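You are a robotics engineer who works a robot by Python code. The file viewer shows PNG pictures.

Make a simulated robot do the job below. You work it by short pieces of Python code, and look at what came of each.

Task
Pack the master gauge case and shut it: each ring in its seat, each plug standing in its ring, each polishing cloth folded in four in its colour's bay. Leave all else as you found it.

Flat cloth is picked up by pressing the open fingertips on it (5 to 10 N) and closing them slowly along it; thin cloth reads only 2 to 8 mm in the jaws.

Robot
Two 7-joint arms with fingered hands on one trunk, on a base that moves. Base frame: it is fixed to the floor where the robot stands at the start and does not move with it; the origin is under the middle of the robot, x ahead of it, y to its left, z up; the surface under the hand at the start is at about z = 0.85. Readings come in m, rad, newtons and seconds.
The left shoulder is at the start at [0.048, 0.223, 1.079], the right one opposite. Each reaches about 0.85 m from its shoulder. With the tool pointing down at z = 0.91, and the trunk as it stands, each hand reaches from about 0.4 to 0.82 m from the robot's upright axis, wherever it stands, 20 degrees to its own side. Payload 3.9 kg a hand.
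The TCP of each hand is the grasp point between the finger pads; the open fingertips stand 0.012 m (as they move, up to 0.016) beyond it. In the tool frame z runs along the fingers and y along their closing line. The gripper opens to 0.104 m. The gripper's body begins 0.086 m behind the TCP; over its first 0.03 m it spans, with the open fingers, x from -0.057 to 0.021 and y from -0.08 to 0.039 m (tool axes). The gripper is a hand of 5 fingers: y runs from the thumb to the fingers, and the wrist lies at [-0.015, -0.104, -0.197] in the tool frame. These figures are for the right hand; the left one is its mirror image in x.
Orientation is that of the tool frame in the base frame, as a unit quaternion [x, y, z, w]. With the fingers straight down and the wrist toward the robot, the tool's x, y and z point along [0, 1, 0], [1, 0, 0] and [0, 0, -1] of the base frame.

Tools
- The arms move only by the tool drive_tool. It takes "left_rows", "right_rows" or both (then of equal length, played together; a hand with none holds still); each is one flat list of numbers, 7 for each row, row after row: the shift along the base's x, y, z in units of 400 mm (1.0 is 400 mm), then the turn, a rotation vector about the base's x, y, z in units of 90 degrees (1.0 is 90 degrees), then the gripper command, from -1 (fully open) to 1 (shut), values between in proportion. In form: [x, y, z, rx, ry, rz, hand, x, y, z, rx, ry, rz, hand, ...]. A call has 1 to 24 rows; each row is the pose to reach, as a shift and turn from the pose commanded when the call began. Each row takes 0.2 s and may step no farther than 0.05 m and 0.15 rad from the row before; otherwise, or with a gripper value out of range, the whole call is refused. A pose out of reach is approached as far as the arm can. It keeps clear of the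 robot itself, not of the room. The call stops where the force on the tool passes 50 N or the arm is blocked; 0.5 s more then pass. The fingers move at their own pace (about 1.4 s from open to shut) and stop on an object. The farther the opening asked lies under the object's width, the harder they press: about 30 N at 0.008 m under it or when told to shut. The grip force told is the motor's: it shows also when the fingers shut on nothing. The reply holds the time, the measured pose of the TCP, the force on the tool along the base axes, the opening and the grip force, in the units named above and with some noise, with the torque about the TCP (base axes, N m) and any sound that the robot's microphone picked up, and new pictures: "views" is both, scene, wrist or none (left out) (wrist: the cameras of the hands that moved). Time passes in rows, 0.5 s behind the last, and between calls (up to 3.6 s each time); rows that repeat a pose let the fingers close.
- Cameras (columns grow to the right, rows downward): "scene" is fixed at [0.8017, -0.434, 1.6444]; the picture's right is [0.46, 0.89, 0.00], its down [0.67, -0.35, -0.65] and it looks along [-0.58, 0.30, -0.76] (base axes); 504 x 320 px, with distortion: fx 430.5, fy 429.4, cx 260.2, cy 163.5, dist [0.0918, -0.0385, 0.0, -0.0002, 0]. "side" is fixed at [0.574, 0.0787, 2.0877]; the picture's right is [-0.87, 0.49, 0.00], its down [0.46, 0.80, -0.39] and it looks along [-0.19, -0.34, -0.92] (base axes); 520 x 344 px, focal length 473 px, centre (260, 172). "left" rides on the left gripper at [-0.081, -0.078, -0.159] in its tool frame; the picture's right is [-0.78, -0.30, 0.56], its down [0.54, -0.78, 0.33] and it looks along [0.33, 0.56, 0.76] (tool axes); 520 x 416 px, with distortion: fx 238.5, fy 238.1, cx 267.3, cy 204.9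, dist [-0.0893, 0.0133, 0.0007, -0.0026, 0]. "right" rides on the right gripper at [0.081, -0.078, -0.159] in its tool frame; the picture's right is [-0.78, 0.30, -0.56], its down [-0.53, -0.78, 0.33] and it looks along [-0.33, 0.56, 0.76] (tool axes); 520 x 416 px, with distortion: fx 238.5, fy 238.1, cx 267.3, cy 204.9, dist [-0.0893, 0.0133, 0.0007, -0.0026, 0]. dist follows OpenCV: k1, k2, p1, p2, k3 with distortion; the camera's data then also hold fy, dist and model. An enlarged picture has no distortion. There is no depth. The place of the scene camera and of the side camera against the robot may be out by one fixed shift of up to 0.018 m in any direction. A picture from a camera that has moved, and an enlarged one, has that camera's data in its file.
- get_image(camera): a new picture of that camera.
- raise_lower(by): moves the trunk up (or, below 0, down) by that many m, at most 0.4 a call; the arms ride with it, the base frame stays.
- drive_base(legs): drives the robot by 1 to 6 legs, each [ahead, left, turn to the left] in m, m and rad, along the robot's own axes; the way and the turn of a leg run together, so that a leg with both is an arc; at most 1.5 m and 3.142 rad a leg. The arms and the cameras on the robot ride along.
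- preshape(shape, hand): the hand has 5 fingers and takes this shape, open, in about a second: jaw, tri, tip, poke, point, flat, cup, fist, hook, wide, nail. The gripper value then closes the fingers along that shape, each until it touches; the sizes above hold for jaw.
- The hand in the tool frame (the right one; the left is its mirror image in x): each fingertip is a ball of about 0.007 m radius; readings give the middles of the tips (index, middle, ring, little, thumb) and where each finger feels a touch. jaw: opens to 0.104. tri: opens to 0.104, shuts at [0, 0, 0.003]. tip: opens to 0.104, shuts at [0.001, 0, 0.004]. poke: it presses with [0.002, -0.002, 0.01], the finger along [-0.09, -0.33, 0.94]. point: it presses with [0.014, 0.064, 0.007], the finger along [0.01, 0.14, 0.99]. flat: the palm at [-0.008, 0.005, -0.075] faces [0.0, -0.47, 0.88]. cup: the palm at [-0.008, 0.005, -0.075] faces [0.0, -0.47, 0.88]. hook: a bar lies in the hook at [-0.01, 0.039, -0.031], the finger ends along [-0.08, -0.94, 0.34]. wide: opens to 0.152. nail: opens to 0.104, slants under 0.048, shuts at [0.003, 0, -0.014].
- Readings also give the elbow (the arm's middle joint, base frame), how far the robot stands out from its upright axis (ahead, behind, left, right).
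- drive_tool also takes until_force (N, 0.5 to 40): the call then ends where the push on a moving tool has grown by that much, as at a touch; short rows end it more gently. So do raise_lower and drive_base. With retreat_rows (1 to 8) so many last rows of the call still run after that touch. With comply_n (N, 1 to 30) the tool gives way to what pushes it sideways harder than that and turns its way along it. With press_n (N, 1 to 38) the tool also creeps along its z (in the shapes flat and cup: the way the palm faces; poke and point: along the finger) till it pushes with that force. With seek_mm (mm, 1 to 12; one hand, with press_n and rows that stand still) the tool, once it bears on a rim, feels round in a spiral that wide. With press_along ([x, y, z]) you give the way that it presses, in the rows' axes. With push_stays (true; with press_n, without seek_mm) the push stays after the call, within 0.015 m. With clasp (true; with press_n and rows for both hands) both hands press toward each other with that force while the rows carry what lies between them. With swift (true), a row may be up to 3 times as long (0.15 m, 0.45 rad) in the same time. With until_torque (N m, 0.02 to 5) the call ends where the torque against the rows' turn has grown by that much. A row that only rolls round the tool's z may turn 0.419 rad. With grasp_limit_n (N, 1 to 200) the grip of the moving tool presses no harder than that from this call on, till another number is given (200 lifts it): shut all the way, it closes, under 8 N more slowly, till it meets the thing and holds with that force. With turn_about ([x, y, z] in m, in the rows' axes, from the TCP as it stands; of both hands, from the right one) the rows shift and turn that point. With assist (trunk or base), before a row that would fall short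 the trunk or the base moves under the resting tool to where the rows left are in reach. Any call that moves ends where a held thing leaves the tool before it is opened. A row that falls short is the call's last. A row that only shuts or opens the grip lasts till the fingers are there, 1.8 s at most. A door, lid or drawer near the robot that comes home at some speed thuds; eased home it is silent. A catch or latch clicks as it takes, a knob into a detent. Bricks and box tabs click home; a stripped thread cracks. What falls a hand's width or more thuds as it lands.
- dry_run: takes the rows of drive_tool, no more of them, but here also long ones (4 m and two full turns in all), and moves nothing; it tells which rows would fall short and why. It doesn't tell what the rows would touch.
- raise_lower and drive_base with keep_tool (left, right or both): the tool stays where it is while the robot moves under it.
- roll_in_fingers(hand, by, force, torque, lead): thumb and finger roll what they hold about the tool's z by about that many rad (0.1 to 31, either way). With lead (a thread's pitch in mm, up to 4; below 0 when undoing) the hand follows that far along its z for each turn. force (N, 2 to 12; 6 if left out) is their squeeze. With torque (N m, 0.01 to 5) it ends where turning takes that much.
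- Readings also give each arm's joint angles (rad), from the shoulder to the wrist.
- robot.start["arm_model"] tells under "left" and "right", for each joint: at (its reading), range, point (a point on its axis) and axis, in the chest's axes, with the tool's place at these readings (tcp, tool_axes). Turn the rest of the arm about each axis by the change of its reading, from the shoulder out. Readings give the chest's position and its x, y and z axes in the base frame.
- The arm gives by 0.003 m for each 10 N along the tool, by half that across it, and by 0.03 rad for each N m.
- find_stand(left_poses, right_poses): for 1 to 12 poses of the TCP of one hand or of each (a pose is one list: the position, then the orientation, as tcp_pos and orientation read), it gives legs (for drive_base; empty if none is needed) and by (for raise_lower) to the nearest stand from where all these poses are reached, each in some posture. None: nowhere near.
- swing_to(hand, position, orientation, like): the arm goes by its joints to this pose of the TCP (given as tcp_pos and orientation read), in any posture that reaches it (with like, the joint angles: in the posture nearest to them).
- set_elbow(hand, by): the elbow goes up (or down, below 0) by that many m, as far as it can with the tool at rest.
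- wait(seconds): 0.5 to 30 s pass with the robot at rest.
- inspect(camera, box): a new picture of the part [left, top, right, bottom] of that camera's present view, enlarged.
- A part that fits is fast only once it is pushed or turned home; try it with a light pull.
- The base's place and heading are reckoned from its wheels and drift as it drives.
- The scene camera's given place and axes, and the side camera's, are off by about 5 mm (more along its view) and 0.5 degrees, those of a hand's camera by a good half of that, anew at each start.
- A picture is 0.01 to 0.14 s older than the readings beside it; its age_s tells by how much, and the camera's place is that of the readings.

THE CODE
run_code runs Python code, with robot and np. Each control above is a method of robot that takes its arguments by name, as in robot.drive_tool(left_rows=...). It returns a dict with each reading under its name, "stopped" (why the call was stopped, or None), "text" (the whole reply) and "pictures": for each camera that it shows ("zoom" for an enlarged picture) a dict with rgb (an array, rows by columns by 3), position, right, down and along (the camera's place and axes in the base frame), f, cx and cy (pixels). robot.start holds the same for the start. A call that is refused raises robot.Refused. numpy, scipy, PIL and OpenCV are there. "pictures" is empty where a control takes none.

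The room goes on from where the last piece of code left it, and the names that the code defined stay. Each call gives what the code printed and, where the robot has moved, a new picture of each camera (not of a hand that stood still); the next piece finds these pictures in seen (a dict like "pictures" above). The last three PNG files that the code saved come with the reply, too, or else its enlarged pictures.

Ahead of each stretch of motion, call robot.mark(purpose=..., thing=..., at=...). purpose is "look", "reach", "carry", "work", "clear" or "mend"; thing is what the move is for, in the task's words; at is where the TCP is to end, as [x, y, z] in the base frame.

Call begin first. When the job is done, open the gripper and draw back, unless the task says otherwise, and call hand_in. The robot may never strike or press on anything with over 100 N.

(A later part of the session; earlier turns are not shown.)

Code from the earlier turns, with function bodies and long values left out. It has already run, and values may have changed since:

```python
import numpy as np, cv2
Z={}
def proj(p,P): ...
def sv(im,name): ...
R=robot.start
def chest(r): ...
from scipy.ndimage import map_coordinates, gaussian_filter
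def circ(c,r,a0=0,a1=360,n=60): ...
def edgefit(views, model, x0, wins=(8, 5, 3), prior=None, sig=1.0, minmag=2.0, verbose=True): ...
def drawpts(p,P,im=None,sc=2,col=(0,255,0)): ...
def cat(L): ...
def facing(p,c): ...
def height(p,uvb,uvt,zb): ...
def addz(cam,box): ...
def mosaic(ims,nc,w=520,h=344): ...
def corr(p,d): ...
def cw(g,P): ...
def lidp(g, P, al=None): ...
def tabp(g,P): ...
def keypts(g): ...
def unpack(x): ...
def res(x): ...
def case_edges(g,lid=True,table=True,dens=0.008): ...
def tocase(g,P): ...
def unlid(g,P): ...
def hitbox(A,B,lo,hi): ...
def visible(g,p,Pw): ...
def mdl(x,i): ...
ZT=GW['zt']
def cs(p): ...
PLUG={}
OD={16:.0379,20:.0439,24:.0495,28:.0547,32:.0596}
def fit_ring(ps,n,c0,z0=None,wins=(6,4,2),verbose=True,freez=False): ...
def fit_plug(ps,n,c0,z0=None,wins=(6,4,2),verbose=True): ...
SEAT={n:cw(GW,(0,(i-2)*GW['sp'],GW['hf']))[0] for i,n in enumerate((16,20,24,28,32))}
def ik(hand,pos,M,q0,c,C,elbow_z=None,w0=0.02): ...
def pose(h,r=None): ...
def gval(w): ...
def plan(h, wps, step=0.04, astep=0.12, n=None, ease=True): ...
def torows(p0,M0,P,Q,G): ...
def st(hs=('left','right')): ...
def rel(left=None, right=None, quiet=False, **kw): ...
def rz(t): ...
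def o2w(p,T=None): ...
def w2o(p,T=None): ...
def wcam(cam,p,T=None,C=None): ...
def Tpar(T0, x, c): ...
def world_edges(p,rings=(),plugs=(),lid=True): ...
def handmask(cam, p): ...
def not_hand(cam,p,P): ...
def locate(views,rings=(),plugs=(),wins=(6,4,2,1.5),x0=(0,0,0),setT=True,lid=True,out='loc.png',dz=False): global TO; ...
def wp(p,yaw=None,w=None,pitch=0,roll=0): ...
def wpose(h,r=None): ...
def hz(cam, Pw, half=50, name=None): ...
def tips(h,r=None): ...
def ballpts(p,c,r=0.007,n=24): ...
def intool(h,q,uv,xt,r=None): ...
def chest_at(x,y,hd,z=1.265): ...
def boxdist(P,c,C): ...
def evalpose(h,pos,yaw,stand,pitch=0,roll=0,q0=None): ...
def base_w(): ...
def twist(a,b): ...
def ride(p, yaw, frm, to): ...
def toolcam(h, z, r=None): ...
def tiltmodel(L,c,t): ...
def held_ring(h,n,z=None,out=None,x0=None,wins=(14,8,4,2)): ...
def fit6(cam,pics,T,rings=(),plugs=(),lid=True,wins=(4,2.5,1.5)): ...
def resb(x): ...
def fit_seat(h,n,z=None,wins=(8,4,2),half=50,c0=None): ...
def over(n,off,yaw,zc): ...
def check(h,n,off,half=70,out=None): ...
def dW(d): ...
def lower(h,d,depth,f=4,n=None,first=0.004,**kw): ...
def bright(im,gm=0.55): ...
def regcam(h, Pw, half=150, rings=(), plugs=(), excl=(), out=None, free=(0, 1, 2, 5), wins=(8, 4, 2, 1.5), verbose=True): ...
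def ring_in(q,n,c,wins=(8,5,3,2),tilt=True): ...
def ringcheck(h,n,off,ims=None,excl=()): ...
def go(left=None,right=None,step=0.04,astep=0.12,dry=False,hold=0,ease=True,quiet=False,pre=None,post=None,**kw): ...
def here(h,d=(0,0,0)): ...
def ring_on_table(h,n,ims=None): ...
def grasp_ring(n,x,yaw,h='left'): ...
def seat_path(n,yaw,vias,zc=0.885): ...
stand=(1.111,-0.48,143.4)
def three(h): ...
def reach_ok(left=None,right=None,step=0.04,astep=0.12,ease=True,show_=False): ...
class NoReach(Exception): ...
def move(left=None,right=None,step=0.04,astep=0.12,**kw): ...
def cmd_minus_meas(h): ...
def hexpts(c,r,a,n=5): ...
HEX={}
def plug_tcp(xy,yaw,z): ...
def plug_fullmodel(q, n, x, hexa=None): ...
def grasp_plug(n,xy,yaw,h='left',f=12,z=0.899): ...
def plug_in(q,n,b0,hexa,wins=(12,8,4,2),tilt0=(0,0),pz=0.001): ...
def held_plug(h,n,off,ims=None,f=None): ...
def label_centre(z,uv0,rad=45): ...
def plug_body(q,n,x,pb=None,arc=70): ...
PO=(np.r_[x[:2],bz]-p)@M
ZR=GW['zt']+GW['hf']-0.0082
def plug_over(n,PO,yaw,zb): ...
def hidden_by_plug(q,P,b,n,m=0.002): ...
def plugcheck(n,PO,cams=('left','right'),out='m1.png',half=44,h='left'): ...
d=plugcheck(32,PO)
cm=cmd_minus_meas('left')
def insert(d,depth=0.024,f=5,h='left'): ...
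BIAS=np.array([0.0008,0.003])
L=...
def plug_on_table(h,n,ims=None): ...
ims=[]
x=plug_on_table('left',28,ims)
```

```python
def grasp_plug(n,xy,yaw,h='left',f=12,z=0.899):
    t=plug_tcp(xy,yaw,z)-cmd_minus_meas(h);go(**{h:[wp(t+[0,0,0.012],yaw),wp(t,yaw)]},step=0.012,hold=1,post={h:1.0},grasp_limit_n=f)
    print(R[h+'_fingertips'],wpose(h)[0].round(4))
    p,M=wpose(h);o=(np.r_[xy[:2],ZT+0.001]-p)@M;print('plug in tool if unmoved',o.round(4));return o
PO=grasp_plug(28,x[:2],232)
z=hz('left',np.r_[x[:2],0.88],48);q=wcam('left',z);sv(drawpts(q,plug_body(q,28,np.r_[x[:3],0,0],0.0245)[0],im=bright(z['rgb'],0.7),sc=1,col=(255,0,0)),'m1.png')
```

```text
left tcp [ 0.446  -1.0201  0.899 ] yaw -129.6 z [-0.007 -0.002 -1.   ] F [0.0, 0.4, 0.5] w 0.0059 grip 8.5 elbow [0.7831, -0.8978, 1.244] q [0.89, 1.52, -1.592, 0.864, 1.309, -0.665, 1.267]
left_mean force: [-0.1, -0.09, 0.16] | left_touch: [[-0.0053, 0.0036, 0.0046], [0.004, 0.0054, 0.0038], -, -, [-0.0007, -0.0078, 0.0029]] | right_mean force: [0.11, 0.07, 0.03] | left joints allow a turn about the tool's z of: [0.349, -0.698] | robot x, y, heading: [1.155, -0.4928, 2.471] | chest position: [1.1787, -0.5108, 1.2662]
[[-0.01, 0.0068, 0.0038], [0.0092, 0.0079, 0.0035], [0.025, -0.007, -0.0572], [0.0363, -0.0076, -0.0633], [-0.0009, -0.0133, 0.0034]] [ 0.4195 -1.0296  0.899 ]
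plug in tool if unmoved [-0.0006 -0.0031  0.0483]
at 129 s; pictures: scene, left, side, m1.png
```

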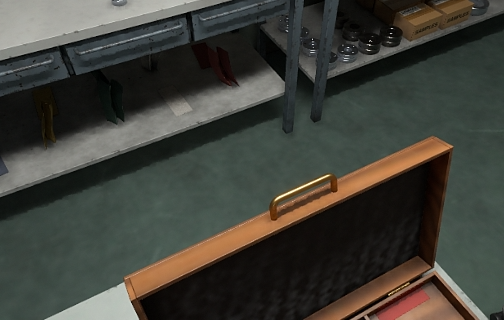

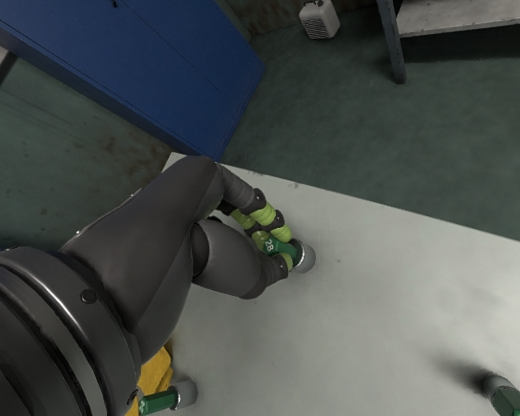

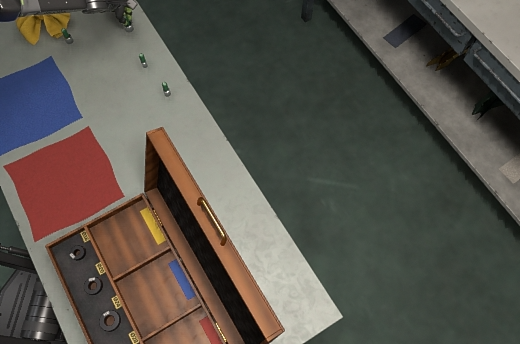

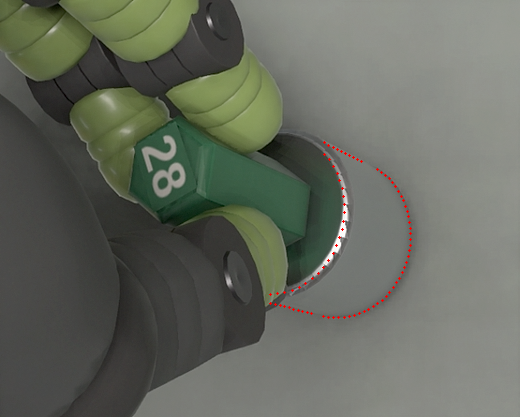

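```python
robot.mark(purpose='carry',thing='plug 28',at=w2o(SEAT[28]+[0,0,0.045]).tolist())
RB=np.array([0.0,0.002,0]);yaw=100
L=[wp(here('left',(0.004,0.004,0.04)),231),wp([0.52,-0.87,0.946],203),wp([0.61,-0.63,0.946],153),wp([0.68,-0.50,0.946],128),wp([0.745,-0.32,0.946],110),wp([0.805,-0.16,0.944],100),wp(plug_over(28,PO,yaw,0.893)+RB,yaw),wp(plug_over(28,PO,yaw,0.8825)+RB,yaw)]
move(L,step=0.046,astep=0.135)
d=plugcheck(28,PO);cm=cmd_minus_meas('left');print(cm.round(4))
```

```text
left tcp [ 0.8798 -0.1092  0.932 ] yaw 98.0 z [-0.004  0.002 -1.   ] F [-0.1, -0.5, -1.9] w 0.0036 grip 11.8 elbow [0.7555, -0.4918, 1.138] q [1.168, 0.143, -1.499, 1.543, 0.75, -1.059, 0.733]
left_touch: [[-0.006, 0.0041, 0.0044], [0.0051, 0.004, 0.0053], -, -, [-0.0005, -0.0074, 0.0029]] | left joints allow a turn about the tool's z of: [1.745, -1.571] | robot x, y, heading: [1.155, -0.4928, 2.471] | chest position: [1.1793, -0.5061, 1.2655]
fit n=119 med=0.39 inl=0.77 [-0.0034 -0.      0.8819]
ring shifts [array([-0.0001,  0.0002]), array([ 0.0021, -0.0001])] plug - ring [-0.0034 -0.    ] base over ring top 0.0052 by readings 0.0071
[ 0.0013 -0.0001 -0.0007]
at 137 s; pictures: scene, left, side, m1.png
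```

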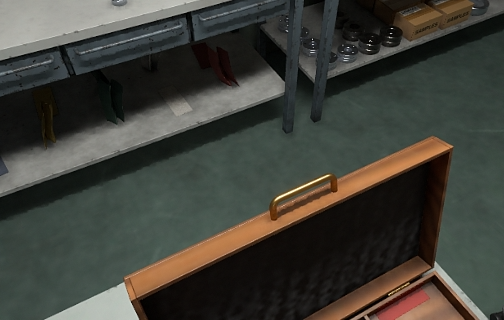

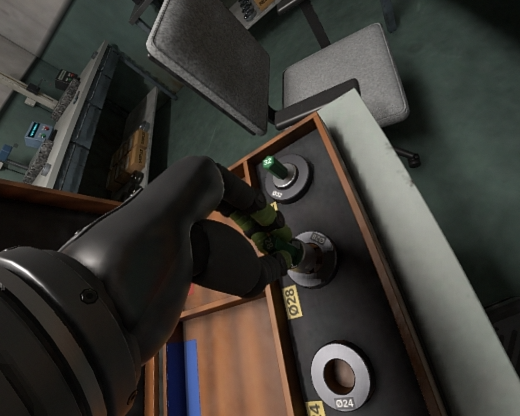

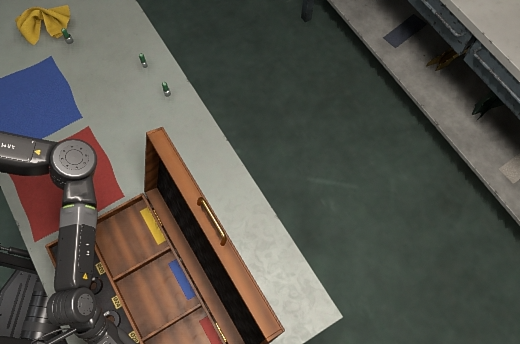

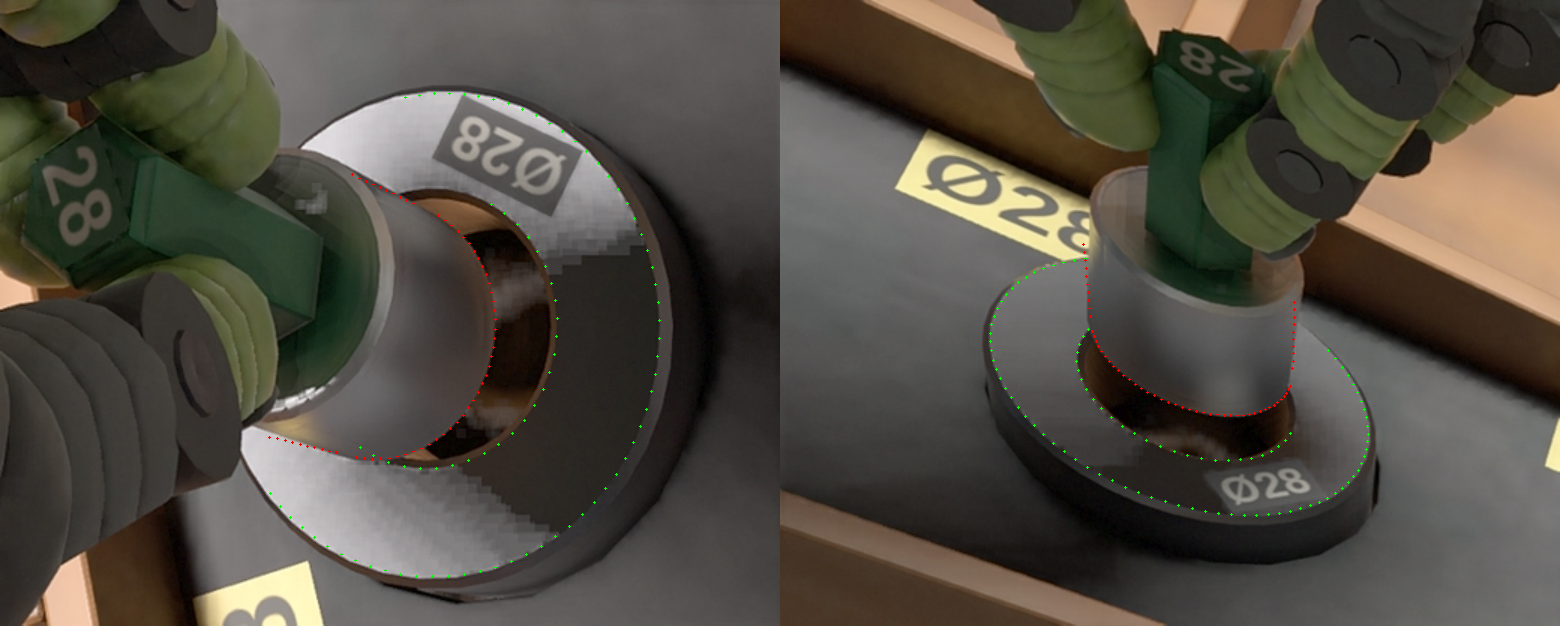

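```python
insert([0.0016,0.0],depth=0.0245)
sv(np.hstack([bright(hz(c,SEAT[28]+[0,0,0.02],46)['rgb'],.7) for c in('left','right')]),'m1.png')
```

```text
left tcp [ 0.8826 -0.1096  0.9075] yaw 98.0 z [-0.004  0.002 -1.   ] F [0.9, -0.7, 2.3] w 0.0042 grip 11.8 elbow [0.7609, -0.493, 1.1296] q [1.14, 0.136, -1.536, 1.513, 0.714, -1.014, 0.752]
left_touch: [[-0.005, 0.0038, 0.0039], [0.0053, 0.0044, 0.0053], -, -, [-0.0003, -0.0069, 0.003]] | left joints allow a turn about the tool's z of: [1.571, -1.396] | robot x, y, heading: [1.155, -0.4928, 2.471] | chest position: [1.1795, -0.5062, 1.2658]
base over seat floor 0.0006 [0.02, 0.01, 0.04]
at 139 s; pictures: scene, left, side, m1.png
```

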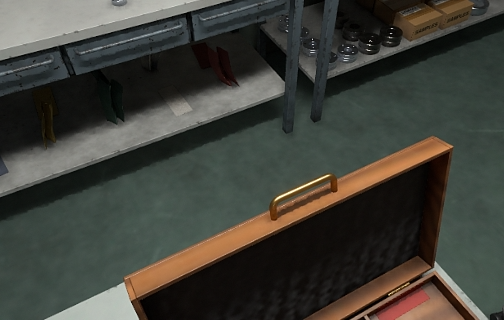

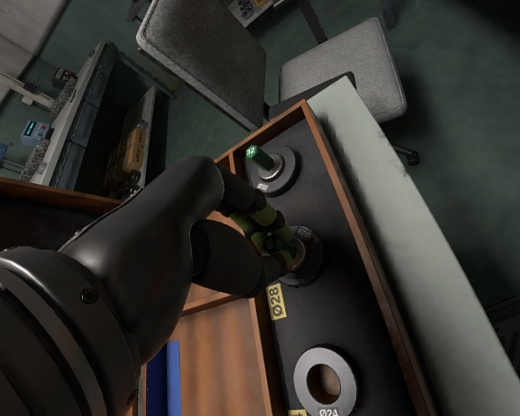

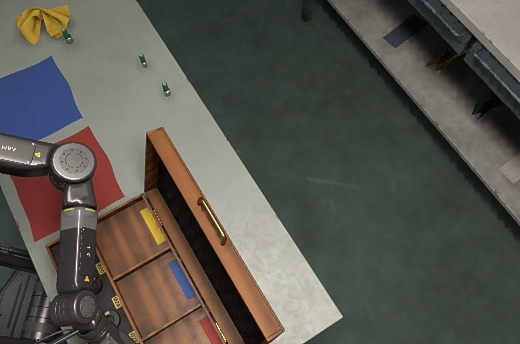

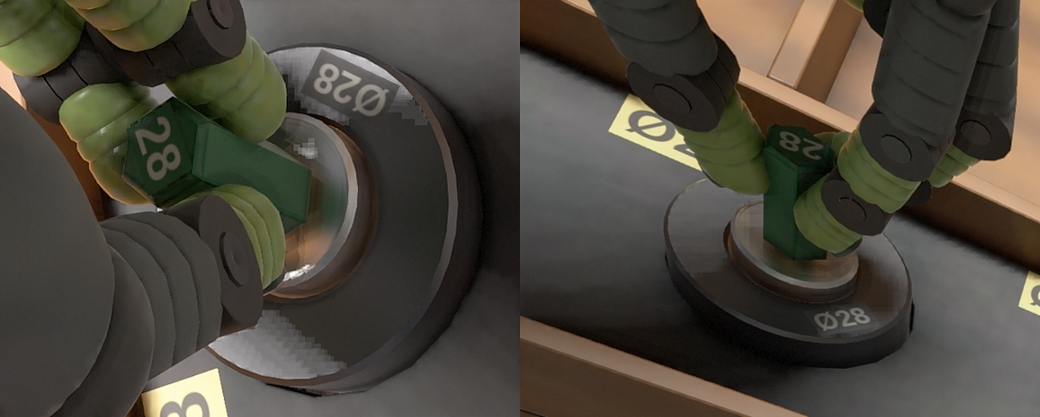

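```python
robot.mark(purpose='reach',thing='plug 24',at=w2o(np.r_[PLUG[24],0.899]).tolist())
for y_ in (196,256): print(y_,evalpose('left',np.r_[PLUG[24],.91],y_,stand))
L=[wp(here('left',(0,0,0.028)),100,0.036),wp([0.79,-0.20,0.937],104,0.04),wp([0.735,-0.34,0.935],113),wp([0.68,-0.50,0.93],130),wp([0.615,-0.64,0.932],155),wp([0.595,-0.88,0.937],186),wp(plug_tcp(PLUG[24]+BIAS,196,0.93),196,0.04)]
move(L,step=0.046,astep=0.135,pre={'left':gval(0.034)})
ims=[];x=plug_on_table('left',24,ims);ims.append(hz('right',SEAT[28]+[0,0,.02],60)['rgb']);sv(mosaic(ims,2,h=417),'m1.png')
print(wpose('left')[0])
```

```text
196 {'q': array([ 0.84,  2.02, -2.04,  1.39,  0.85,  0.15,  1.37]), 'err': np.float64(0.0001), 'ext': np.float64(0.51), 'self': np.float64(0.21), 'lim': np.float64(0.52), 'elbow': array([ 0.87, -0.96,  1.34])}
256 {'q': array([ 1.03,  1.98, -1.89,  1.51,  1.02, -0.83,  1.97]), 'err': np.float64(0.0), 'ext': np.float64(0.486), 'self': np.float64(0.212), 'lim': np.float64(0.59), 'elbow': array([ 0.86, -0.96,  1.32])}
left tcp [ 0.6293 -1.0757  0.9268] yaw -165.6 z [ 0.    -0.003 -1.   ] F [-0.9, 0.3, 1.0] w 0.0403 grip 0.2 elbow [0.9014, -0.9551, 1.3545] q [0.782, 2.044, -1.97, 1.4, 0.658, 0.15, 1.571]
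left joints allow a turn about the tool's z of: [1.047, -2.618] | robot x, y, heading: [1.155, -0.4928, 2.471] | chest position: [1.1793, -0.5113, 1.2655]
fit n=85 med=0.48 inl=0.80 [ 0.6089 -1.0762  0.8507  0.0559]
plug 24 seen minus known [0.0018 0.0043 0.0009] H 0.0559
[ 0.60446454 -1.07926478  0.9268    ]
at 148 s; pictures: scene, left, side, m1.png
```

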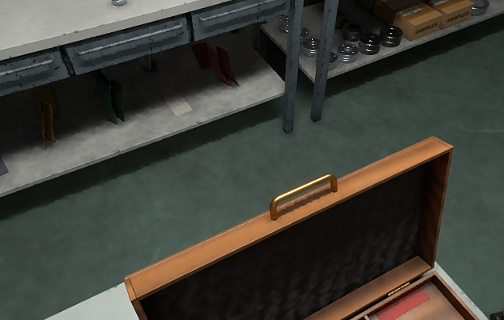

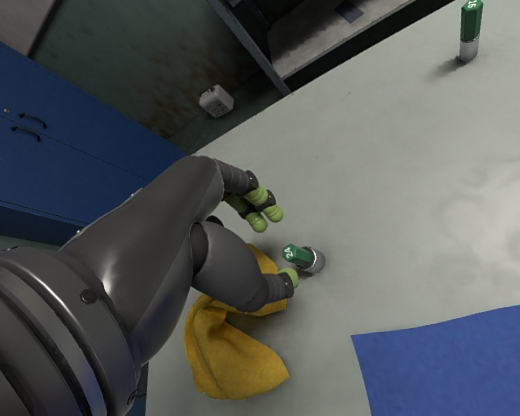

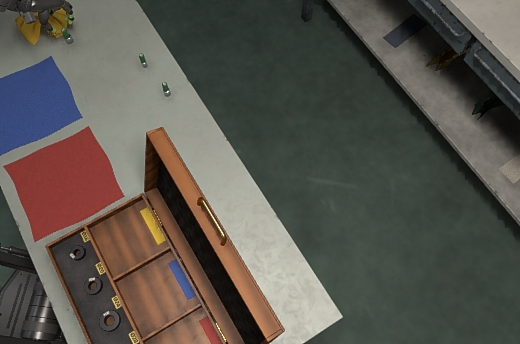

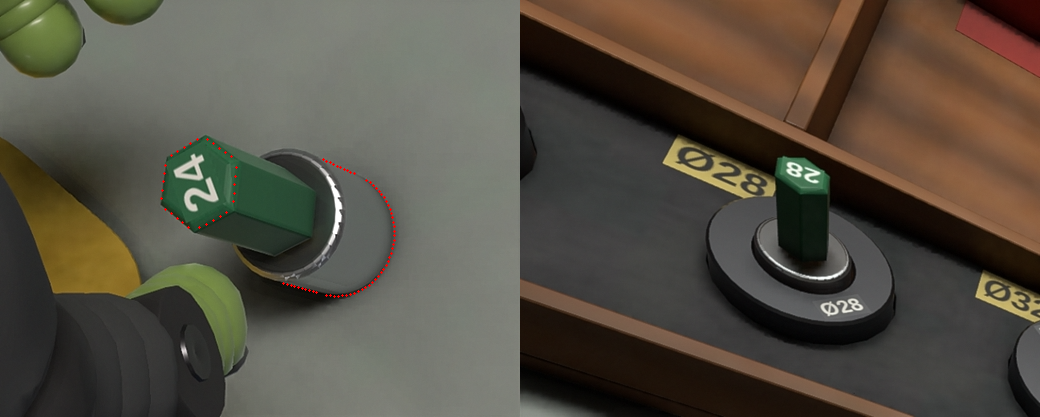

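```python
PO=grasp_plug(24,x[:2],196)
z=hz('left',np.r_[x[:2],0.88],48);q=wcam('left',z);sv(drawpts(q,plug_body(q,24,np.r_[x[:3],0,0],0.0245)[0],im=bright(z['rgb'],0.7),sc=1,col=(255,0,0)),'m2.png')
if three('left') and R['left_gripper_width']>0.002 and abs(PO[0])<0.0035:
    robot.mark(purpose='carry',thing='plug 24',at=w2o(SEAT[24]+[0,0,0.045]).tolist())
    yaw=110;RB=np.array([0.001,0.001,0])
    L=[wp(here('left',(0.0,0.005,0.04)),196),wp([0.59,-0.87,0.946],185),wp([0.615,-0.63,0.946],153),wp([0.68,-0.50,0.946],128),wp([0.755,-0.33,0.946],113),wp(plug_over(24,PO,yaw,0.894)+RB,yaw),wp(plug_over(24,PO,yaw,0.8825)+RB,yaw)]
    move(L,step=0.046,astep=0.135)
    d=plugcheck(24,PO);cm=cmd_minus_meas('left');print(cm.round(4))
```

```text
left tcp [ 0.6307 -1.0738  0.9001] yaw -165.6 z [ 0.    -0.003 -1.   ] F [-0.5, -1.0, 0.1] w 0.0059 grip 8.2 elbow [0.9025, -0.9677, 1.3317] q [0.949, 2.009, -2.098, 1.367, 0.667, 0.115, 1.508]
left_mean force: [-0.02, 0.02, 0.01] | left_touch: [[-0.0051, 0.0035, 0.0037], [0.005, 0.0058, 0.0031], -, -, [-0.0005, -0.0068, 0.0028]] | right_mean force: [0.0, -0.1, 0.14] | left joints allow a turn about the tool's z of: [0.873, -2.618] | robot x, y, heading: [1.155, -0.4928, 2.471] | chest position: [1.1792, -0.5114, 1.2655]
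[[-0.0088, 0.0072, 0.004], [0.0084, 0.0076, 0.0043], [0.0233, -0.0069, -0.0598], [0.0355, -0.0084, -0.0671], [-0.0017, -0.013, 0.0037]] [ 0.6058 -1.0773  0.9001]
plug in tool if unmoved [-0.0003 -0.0033  0.0494]
left tcp [ 0.8828 -0.2102  0.9304] yaw 107.8 z [ 0.004  0.001 -1.   ] F [-0.6, 1.0, -1.0] w 0.0046 grip 12.2 elbow [0.7433, -0.571, 1.0933] q [0.977, 0.361, -1.396, 1.957, 0.525, -1.321, 0.939]
left_touch: [[-0.0047, 0.0046, 0.0041], [0.0037, 0.0066, 0.0061], -, -, [-0.0012, -0.0079, 0.003]] | left joints allow a turn about the tool's z of: [3.665, -2.094] | robot x, y, heading: [1.155, -0.4928, 2.471] | chest position: [1.179, -0.5062, 1.2654]
fit n=104 med=0.34 inl=0.85 [3.500e-03 2.000e-04 8.811e-01]
ring shifts [array([0.0013, 0.0009]), array([-0.    ,  0.0015])] plug - ring [0.0035 0.0002] base over ring top 0.0045 by readings 0.0044
[-0.0003  0.0001  0.0006]
at 158 s; pictures: scene, left, side, m2.png, m1.png
```

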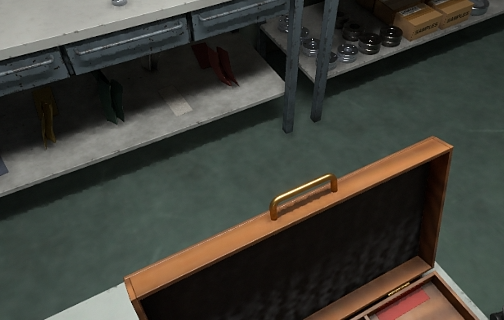

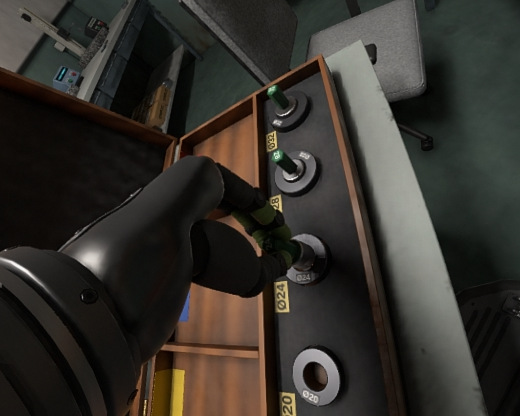

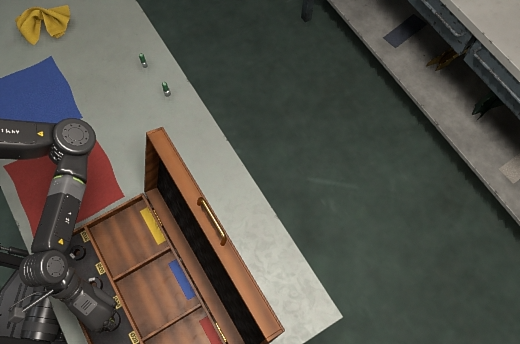

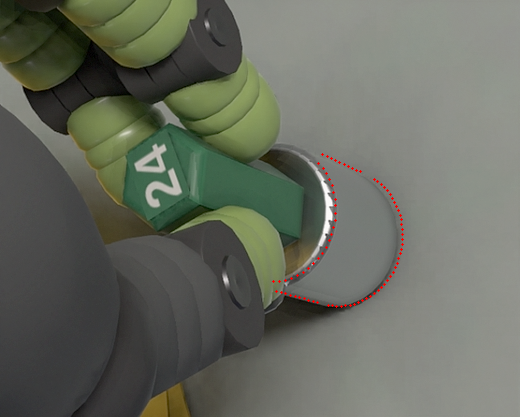

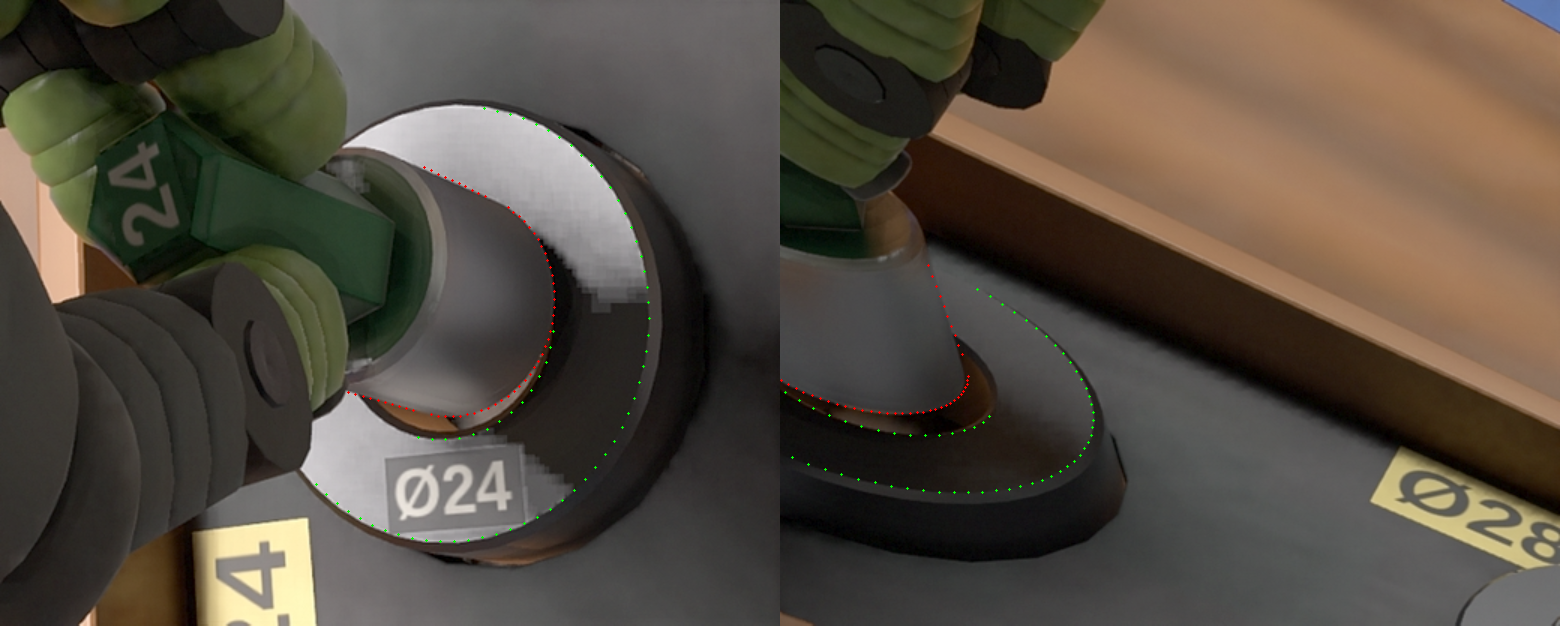

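```python
insert([-0.0038,-0.0002],depth=0.0235)
sv(np.hstack([bright(hz(c,SEAT[24]+[0,0,0.02],46)['rgb'],.7) for c in('left','right')]),'m1.png')
```

```text
left tcp [ 0.8803 -0.2091  0.908 ] yaw 107.7 z [ 0.004  0.001 -1.   ] F [1.9, -2.0, 2.9] w 0.0047 grip 12.4 elbow [0.748, -0.5799, 1.0865] q [0.955, 0.37, -1.428, 1.913, 0.492, -1.257, 0.939]
left_touch: [[-0.0049, 0.0039, 0.0037], [0.0039, 0.0045, 0.0058], -, -, [-0.0011, -0.0083, 0.0027]] | left joints allow a turn about the tool's z of: [3.665, -1.047] | robot x, y, heading: [1.155, -0.4928, 2.471] | chest position: [1.1806, -0.5076, 1.2657]
base over seat floor 0.0 [-0.01, 0.01, 0.02]
at 160 s; pictures: scene, left, side, m1.png
```

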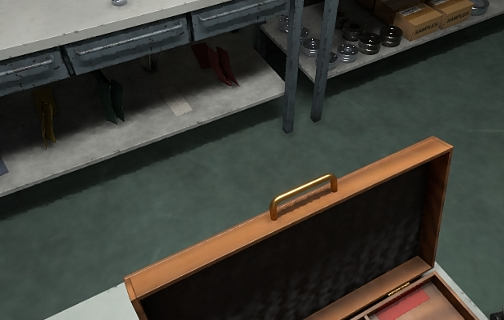

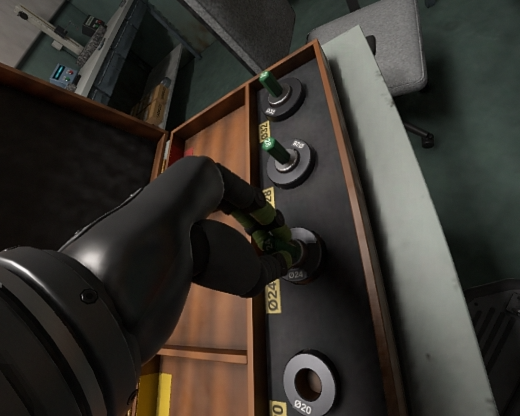

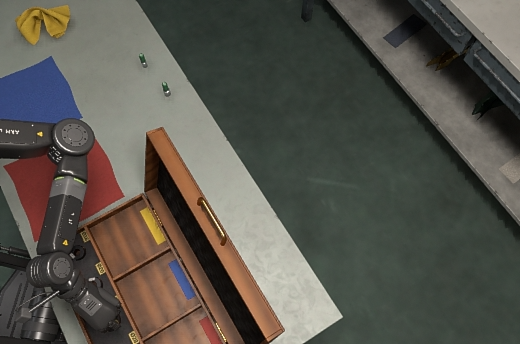

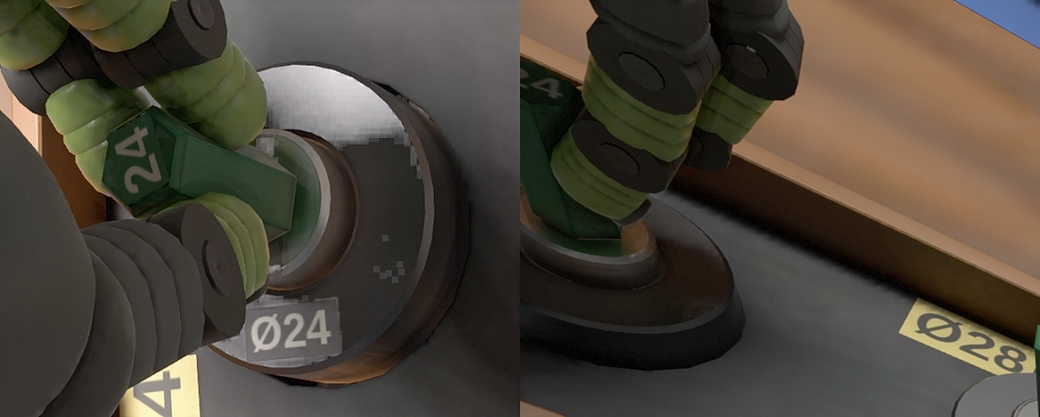

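```python
robot.mark(purpose='reach',thing='plug 20',at=w2o(np.r_[PLUG[20],0.899]).tolist())
for y_ in (146,206): print(y_,evalpose('left',np.r_[PLUG[20],.91],y_,stand))
L=[wp(here('left',(0,0,0.028)),110,0.036),wp([0.765,-0.32,0.935],114,0.04),wp([0.68,-0.50,0.93],128),wp([0.58,-0.63,0.933],140),wp([0.45,-0.73,0.935],146),wp(plug_tcp(PLUG[20]+[0,0.002],146,0.927),146,0.04)]
move(L,step=0.046,astep=0.135,pre={'left':gval(0.034)})
ims=[];x=plug_on_table('left',20,ims);ims.append(hz('side',SEAT[24]+[0,0,.02],43)['rgb']);sv(mosaic(ims,2,h=417),'m1.png')
print(wpose('left')[0])
```

```text
146 {'q': array([ 0.79,  1.54, -1.29,  1.33,  1.93, -0.46, -0.39]), 'err': np.float64(0.0002), 'ext': np.float64(0.521), 'self': np.float64(0.221), 'lim': np.float64(0.93), 'elbow': array([ 0.75, -0.9 ,  1.25])}
206 {'q': array([ 0.87,  1.45, -1.29,  1.55,  0.78, -1.02,  1.54]), 'err': np.float64(0.0), 'ext': np.float64(0.478), 'self': np.float64(0.219), 'lim': np.float64(0.96), 'elbow': array([ 0.74, -0.89,  1.23])}
left tcp [ 0.4521 -0.7343  0.9267] yaw 144.3 z [-0.001 -0.003 -1.   ] F [0.3, 0.1, -0.9] w 0.0396 grip 0.0 elbow [0.7861, -0.9, 1.2492] q [0.73, 1.541, -1.171, 1.325, 1.897, -0.515, -0.365]
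left joints allow a turn about the tool's z of: [1.047, 0.0] | robot x, y, heading: [1.155, -0.4928, 2.471] | chest position: [1.1784, -0.5093, 1.2648]
fit n=87 med=0.23 inl=0.83 [ 0.4211 -0.7434  0.8507  0.055 ]
plug 20 seen minus known [0.0012 0.0015 0.001 ] H 0.055
[ 0.41639959 -0.74372734  0.9267    ]
at 167 s; pictures: scene, left, side, m1.png
```

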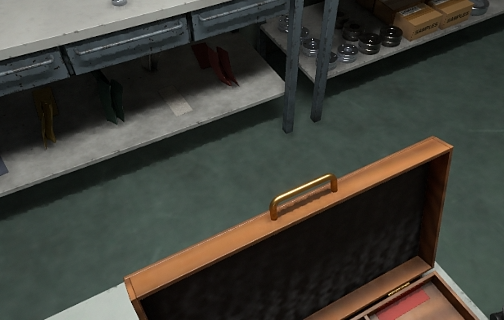

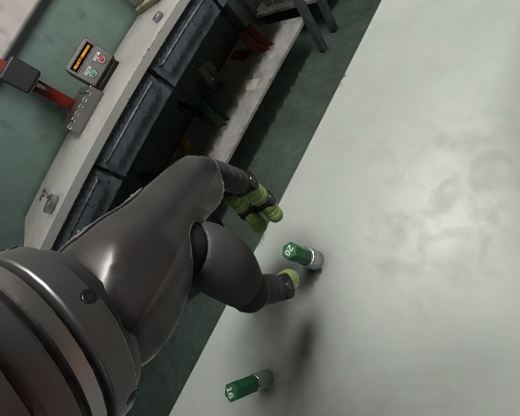

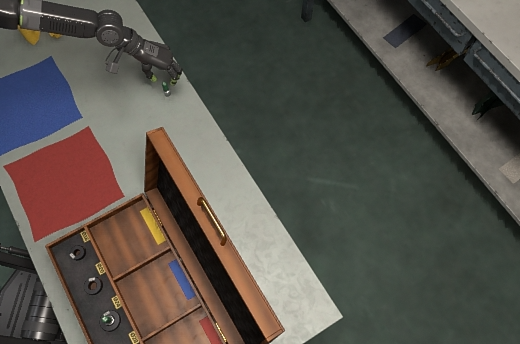

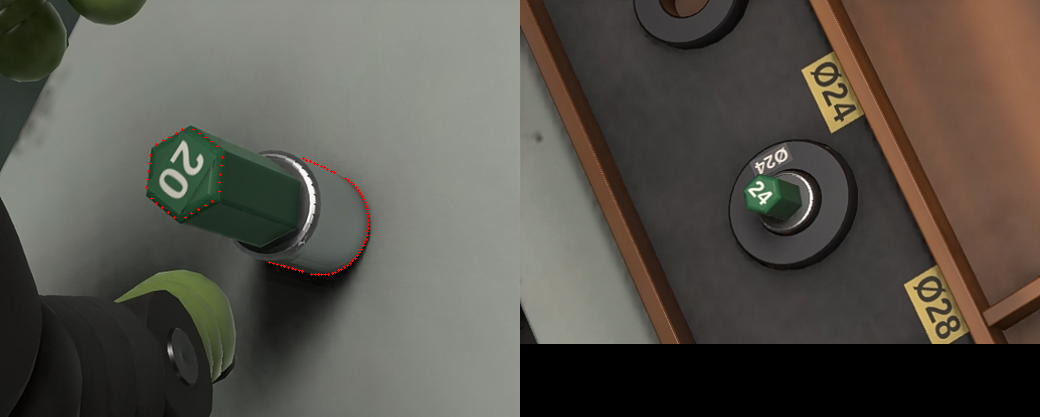

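```python
POFF=np.array([0.0,-0.0018,0])
PO=grasp_plug(20,x[:2],146,f=10)
z=hz('left',np.r_[x[:2],0.88],48);q=wcam('left',z);sv(drawpts(q,plug_body(q,20,np.r_[x[:3],0,0],0.0245)[0],im=bright(z['rgb'],0.7),sc=1,col=(255,0,0)),'m2.png')
if three('left') and R['left_gripper_width']>0.002 and abs(PO[0])<0.0035:
    robot.mark(purpose='carry',thing='plug 20',at=w2o(SEAT[20]+[0,0,0.045]).tolist())
    yaw=112;RB=np.array([0.0,0.001,0])
    L=[wp(here('left',(0.004,0.002,0.04)),146),wp([0.59,-0.62,0.946],138),wp([0.68,-0.50,0.946],126),wp([0.765,-0.385,0.945],115),wp(plug_over(20,PO,yaw,0.894)+RB,yaw),wp(plug_over(20,PO,yaw,0.8815)+RB,yaw)]
    move(L,step=0.044,astep=0.135)
    d=plugcheck(20,PO+[0,0,0.001],cams=('left',));cm=cmd_minus_meas('left');print(cm.round(4))
    sv(bright(hz('side',SEAT[20]+[0,0,.02],30)['rgb'],.7),'m3.png')
```

```text
left tcp [ 0.4572 -0.7331  0.8977] yaw 144.3 z [-0.001 -0.003 -1.   ] F [-0.3, -0.1, -0.5] w 0.0063 grip 6.8 elbow [0.7827, -0.8983, 1.2409] q [0.688, 1.508, -1.194, 1.3, 1.934, -0.45, -0.403]
left_mean force: [0.04, 0.01, 0.12] | left_touch: [[-0.0052, 0.0052, 0.0041], [0.0055, 0.0039, 0.0049], -, -, [-0.0001, -0.0078, 0.0028]] | right_mean force: [0.1, -0.08, 0.0] | left joints allow a turn about the tool's z of: [1.047, 0.0] | robot x, y, heading: [1.155, -0.4928, 2.471] | chest position: [1.1784, -0.5093, 1.2648]
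[[-0.0089, 0.01, 0.0038], [0.0092, 0.0065, 0.0039], [0.0249, -0.0062, -0.0639], [0.0367, -0.0055, -0.0687], [-0.0001, -0.0147, 0.0027]] [ 0.4215 -0.7424  0.8977]
plug in tool if unmoved [ 0.0009 -0.0003  0.047 ]
left tcp [ 0.8819 -0.3125  0.9298] yaw 110.0 z [ 0.006  0.003 -1.   ] F [-0.6, 0.2, -0.8] w 0.0064 grip 10.0 elbow [0.7333, -0.6647, 1.0851] q [0.843, 0.625, -1.37, 2.285, 0.429, -1.382, 0.995]
left_touch: [[-0.0048, 0.0058, 0.004], [0.0047, 0.0039, 0.005], -, -, [-0.0005, -0.0078, 0.0022]] | left joints allow a turn about the tool's z of: [4.189, -0.698] | robot x, y, heading: [1.155, -0.4928, 2.471] | chest position: [1.1791, -0.5069, 1.2655]
fit n=63 med=0.21 inl=0.83 [ 0.0015 -0.002   0.8818]
ring shifts [array([0.0014, 0.0009])] plug - ring [ 0.0015 -0.002 ] base over ring top 0.0052 by readings 0.0052
[-0.0003 -0.001  -0.0003]
at 175 s; pictures: scene, left, side, m2.png, m1.png, m3.png
```

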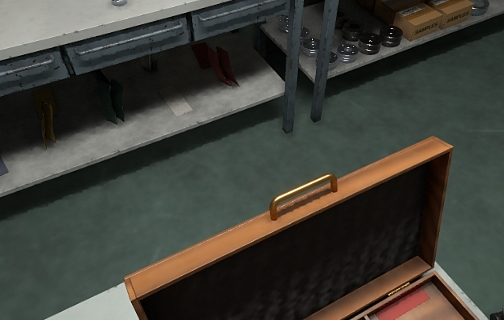

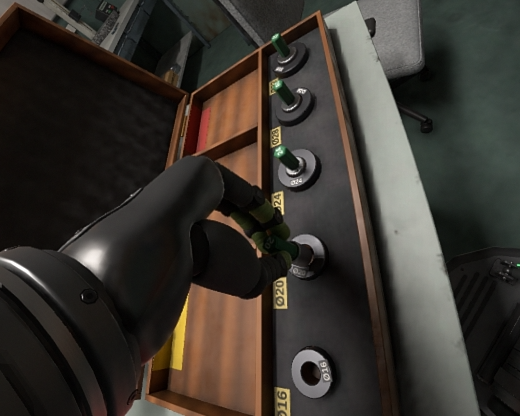

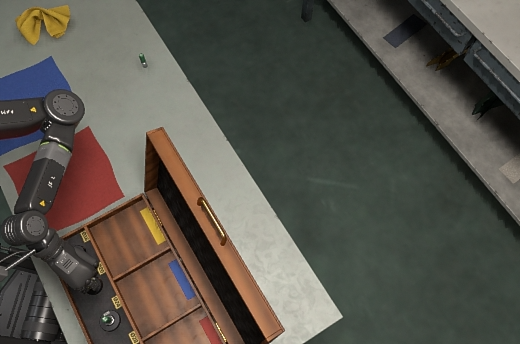

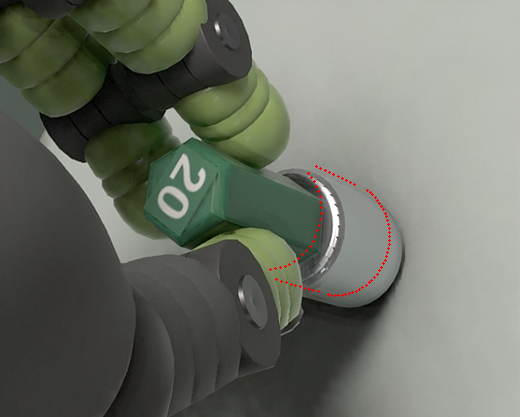

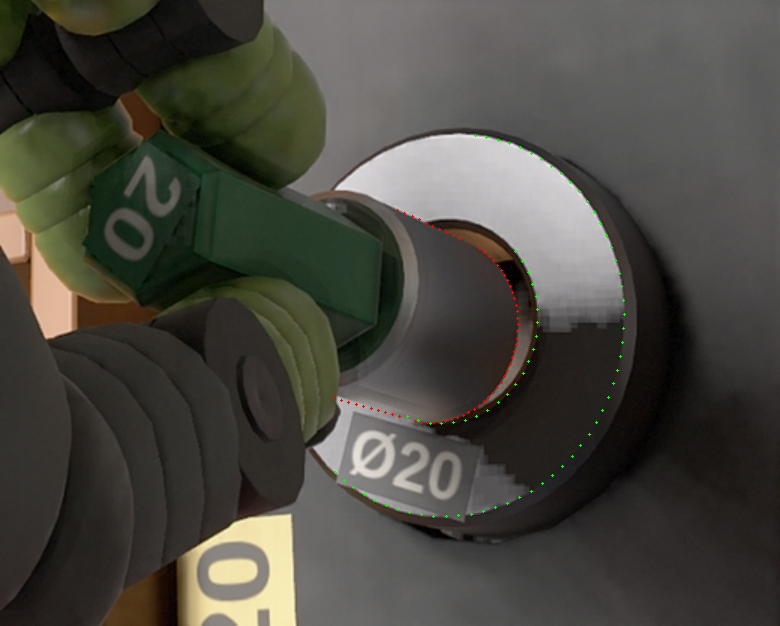

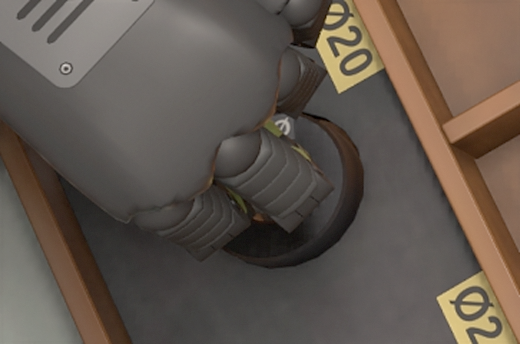

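```python
insert([-0.0016,0.0024],depth=0.024)
sv(bright(hz('left',SEAT[20]+[0,0,0.02],46)['rgb'],.7),'m1.png')
```

```text
left tcp [ 0.8799 -0.3119  0.9068] yaw 110.0 z [ 0.006  0.003 -1.   ] F [0.3, -0.6, 0.0] w 0.0063 grip 9.4 elbow [0.7399, -0.6724, 1.0768] q [0.803, 0.627, -1.391, 2.234, 0.38, -1.323, 0.984]
left_touch: [[-0.0052, 0.0059, 0.0039], [0.005, 0.0038, 0.0036], -, -, [-0.0009, -0.0075, 0.0019]] | left joints allow a turn about the tool's z of: [4.014, -0.873] | robot x, y, heading: [1.155, -0.4928, 2.471] | chest position: [1.1794, -0.507, 1.2655]
base over seat floor 0.0012 [0.01, 0.0, 0.01]
at 177 s; pictures: scene, left, side, m1.png
```

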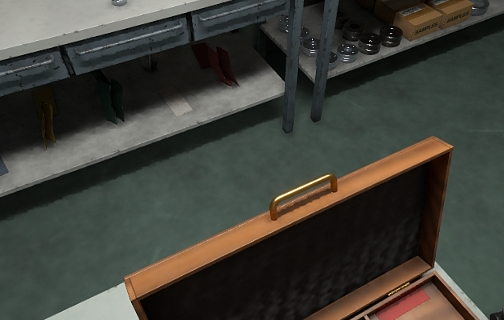

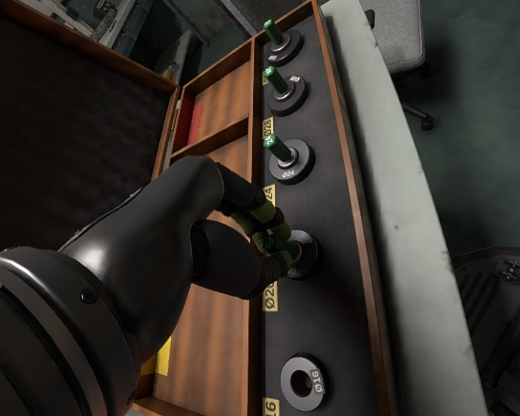

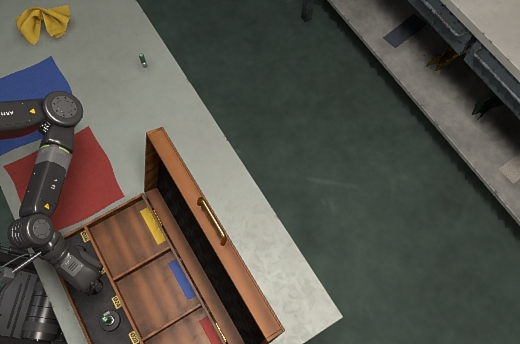

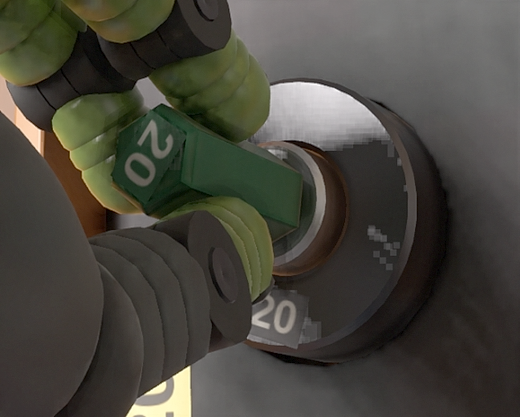

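```python
robot.mark(purpose='reach',thing='plug 16',at=w2o(np.r_[PLUG[16],0.899]).tolist())
for y_ in (150,210): print(y_,evalpose('left',np.r_[PLUG[16],.91],y_,stand))
def path16(y_): return [wp(here('left',(0,0,0.028)),112,0.036),wp([0.765,-0.385,0.935],116,0.04),wp([0.68,-0.50,0.93],128),wp([0.585,-0.66,0.933],(128+y_)/2),wp([0.465,-0.84,0.935],y_-3),wp(plug_tcp(PLUG[16]+[0.001,0.002],y_,0.927),y_,0.04)]
Y16=210
move(path16(Y16),step=0.046,astep=0.135,pre={'left':gval(0.034)})
ims=[];x=plug_on_table('left',16,ims);ims.append(hz('side',SEAT[20]+[0,0,.02],43)['rgb']);sv(mosaic(ims,2,h=417),'m1.png')
print(wpose('left')[0])
```

```text
150 {'q': array([ 1.28,  1.66, -1.91,  1.13,  2.51, -0.52, -0.97]), 'err': np.float64(0.0003), 'ext': np.float64(0.554), 'self': np.float64(0.221), 'lim': np.float64(0.35), 'elbow': array([ 0.78, -0.92,  1.26])}
210 {'q': array([ 0.88,  1.65, -1.46,  1.47,  0.9 , -0.75,  1.48]), 'err': np.float64(0.0), 'ext': np.float64(0.495), 'self': np.float64(0.221), 'lim': np.float64(0.92), 'elbow': array([ 0.78, -0.92,  1.27])}
left tcp [ 0.4678 -0.8619  0.926 ] yaw -151.8 z [ 0.005  0.001 -1.   ] F [0.1, -0.1, 0.1] w 0.0389 grip 0.1 elbow [0.8102, -0.9174, 1.2807] q [0.684, 1.667, -1.251, 1.47, 0.953, -0.764, 1.435]
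left joints allow a turn about the tool's z of: [0.349, -1.745] | robot x, y, heading: [1.155, -0.4928, 2.471] | chest position: [1.1789, -0.5108, 1.2666]
fit n=92 med=0.49 inl=0.85 [ 0.4384 -0.8698  0.8507  0.0562]
plug 16 seen minus known [0.0017 0.0034 0.001 ] H 0.0562
[ 0.43618645 -0.87075777  0.926     ]
at 183 s; pictures: scene, left, side, m1.png
```

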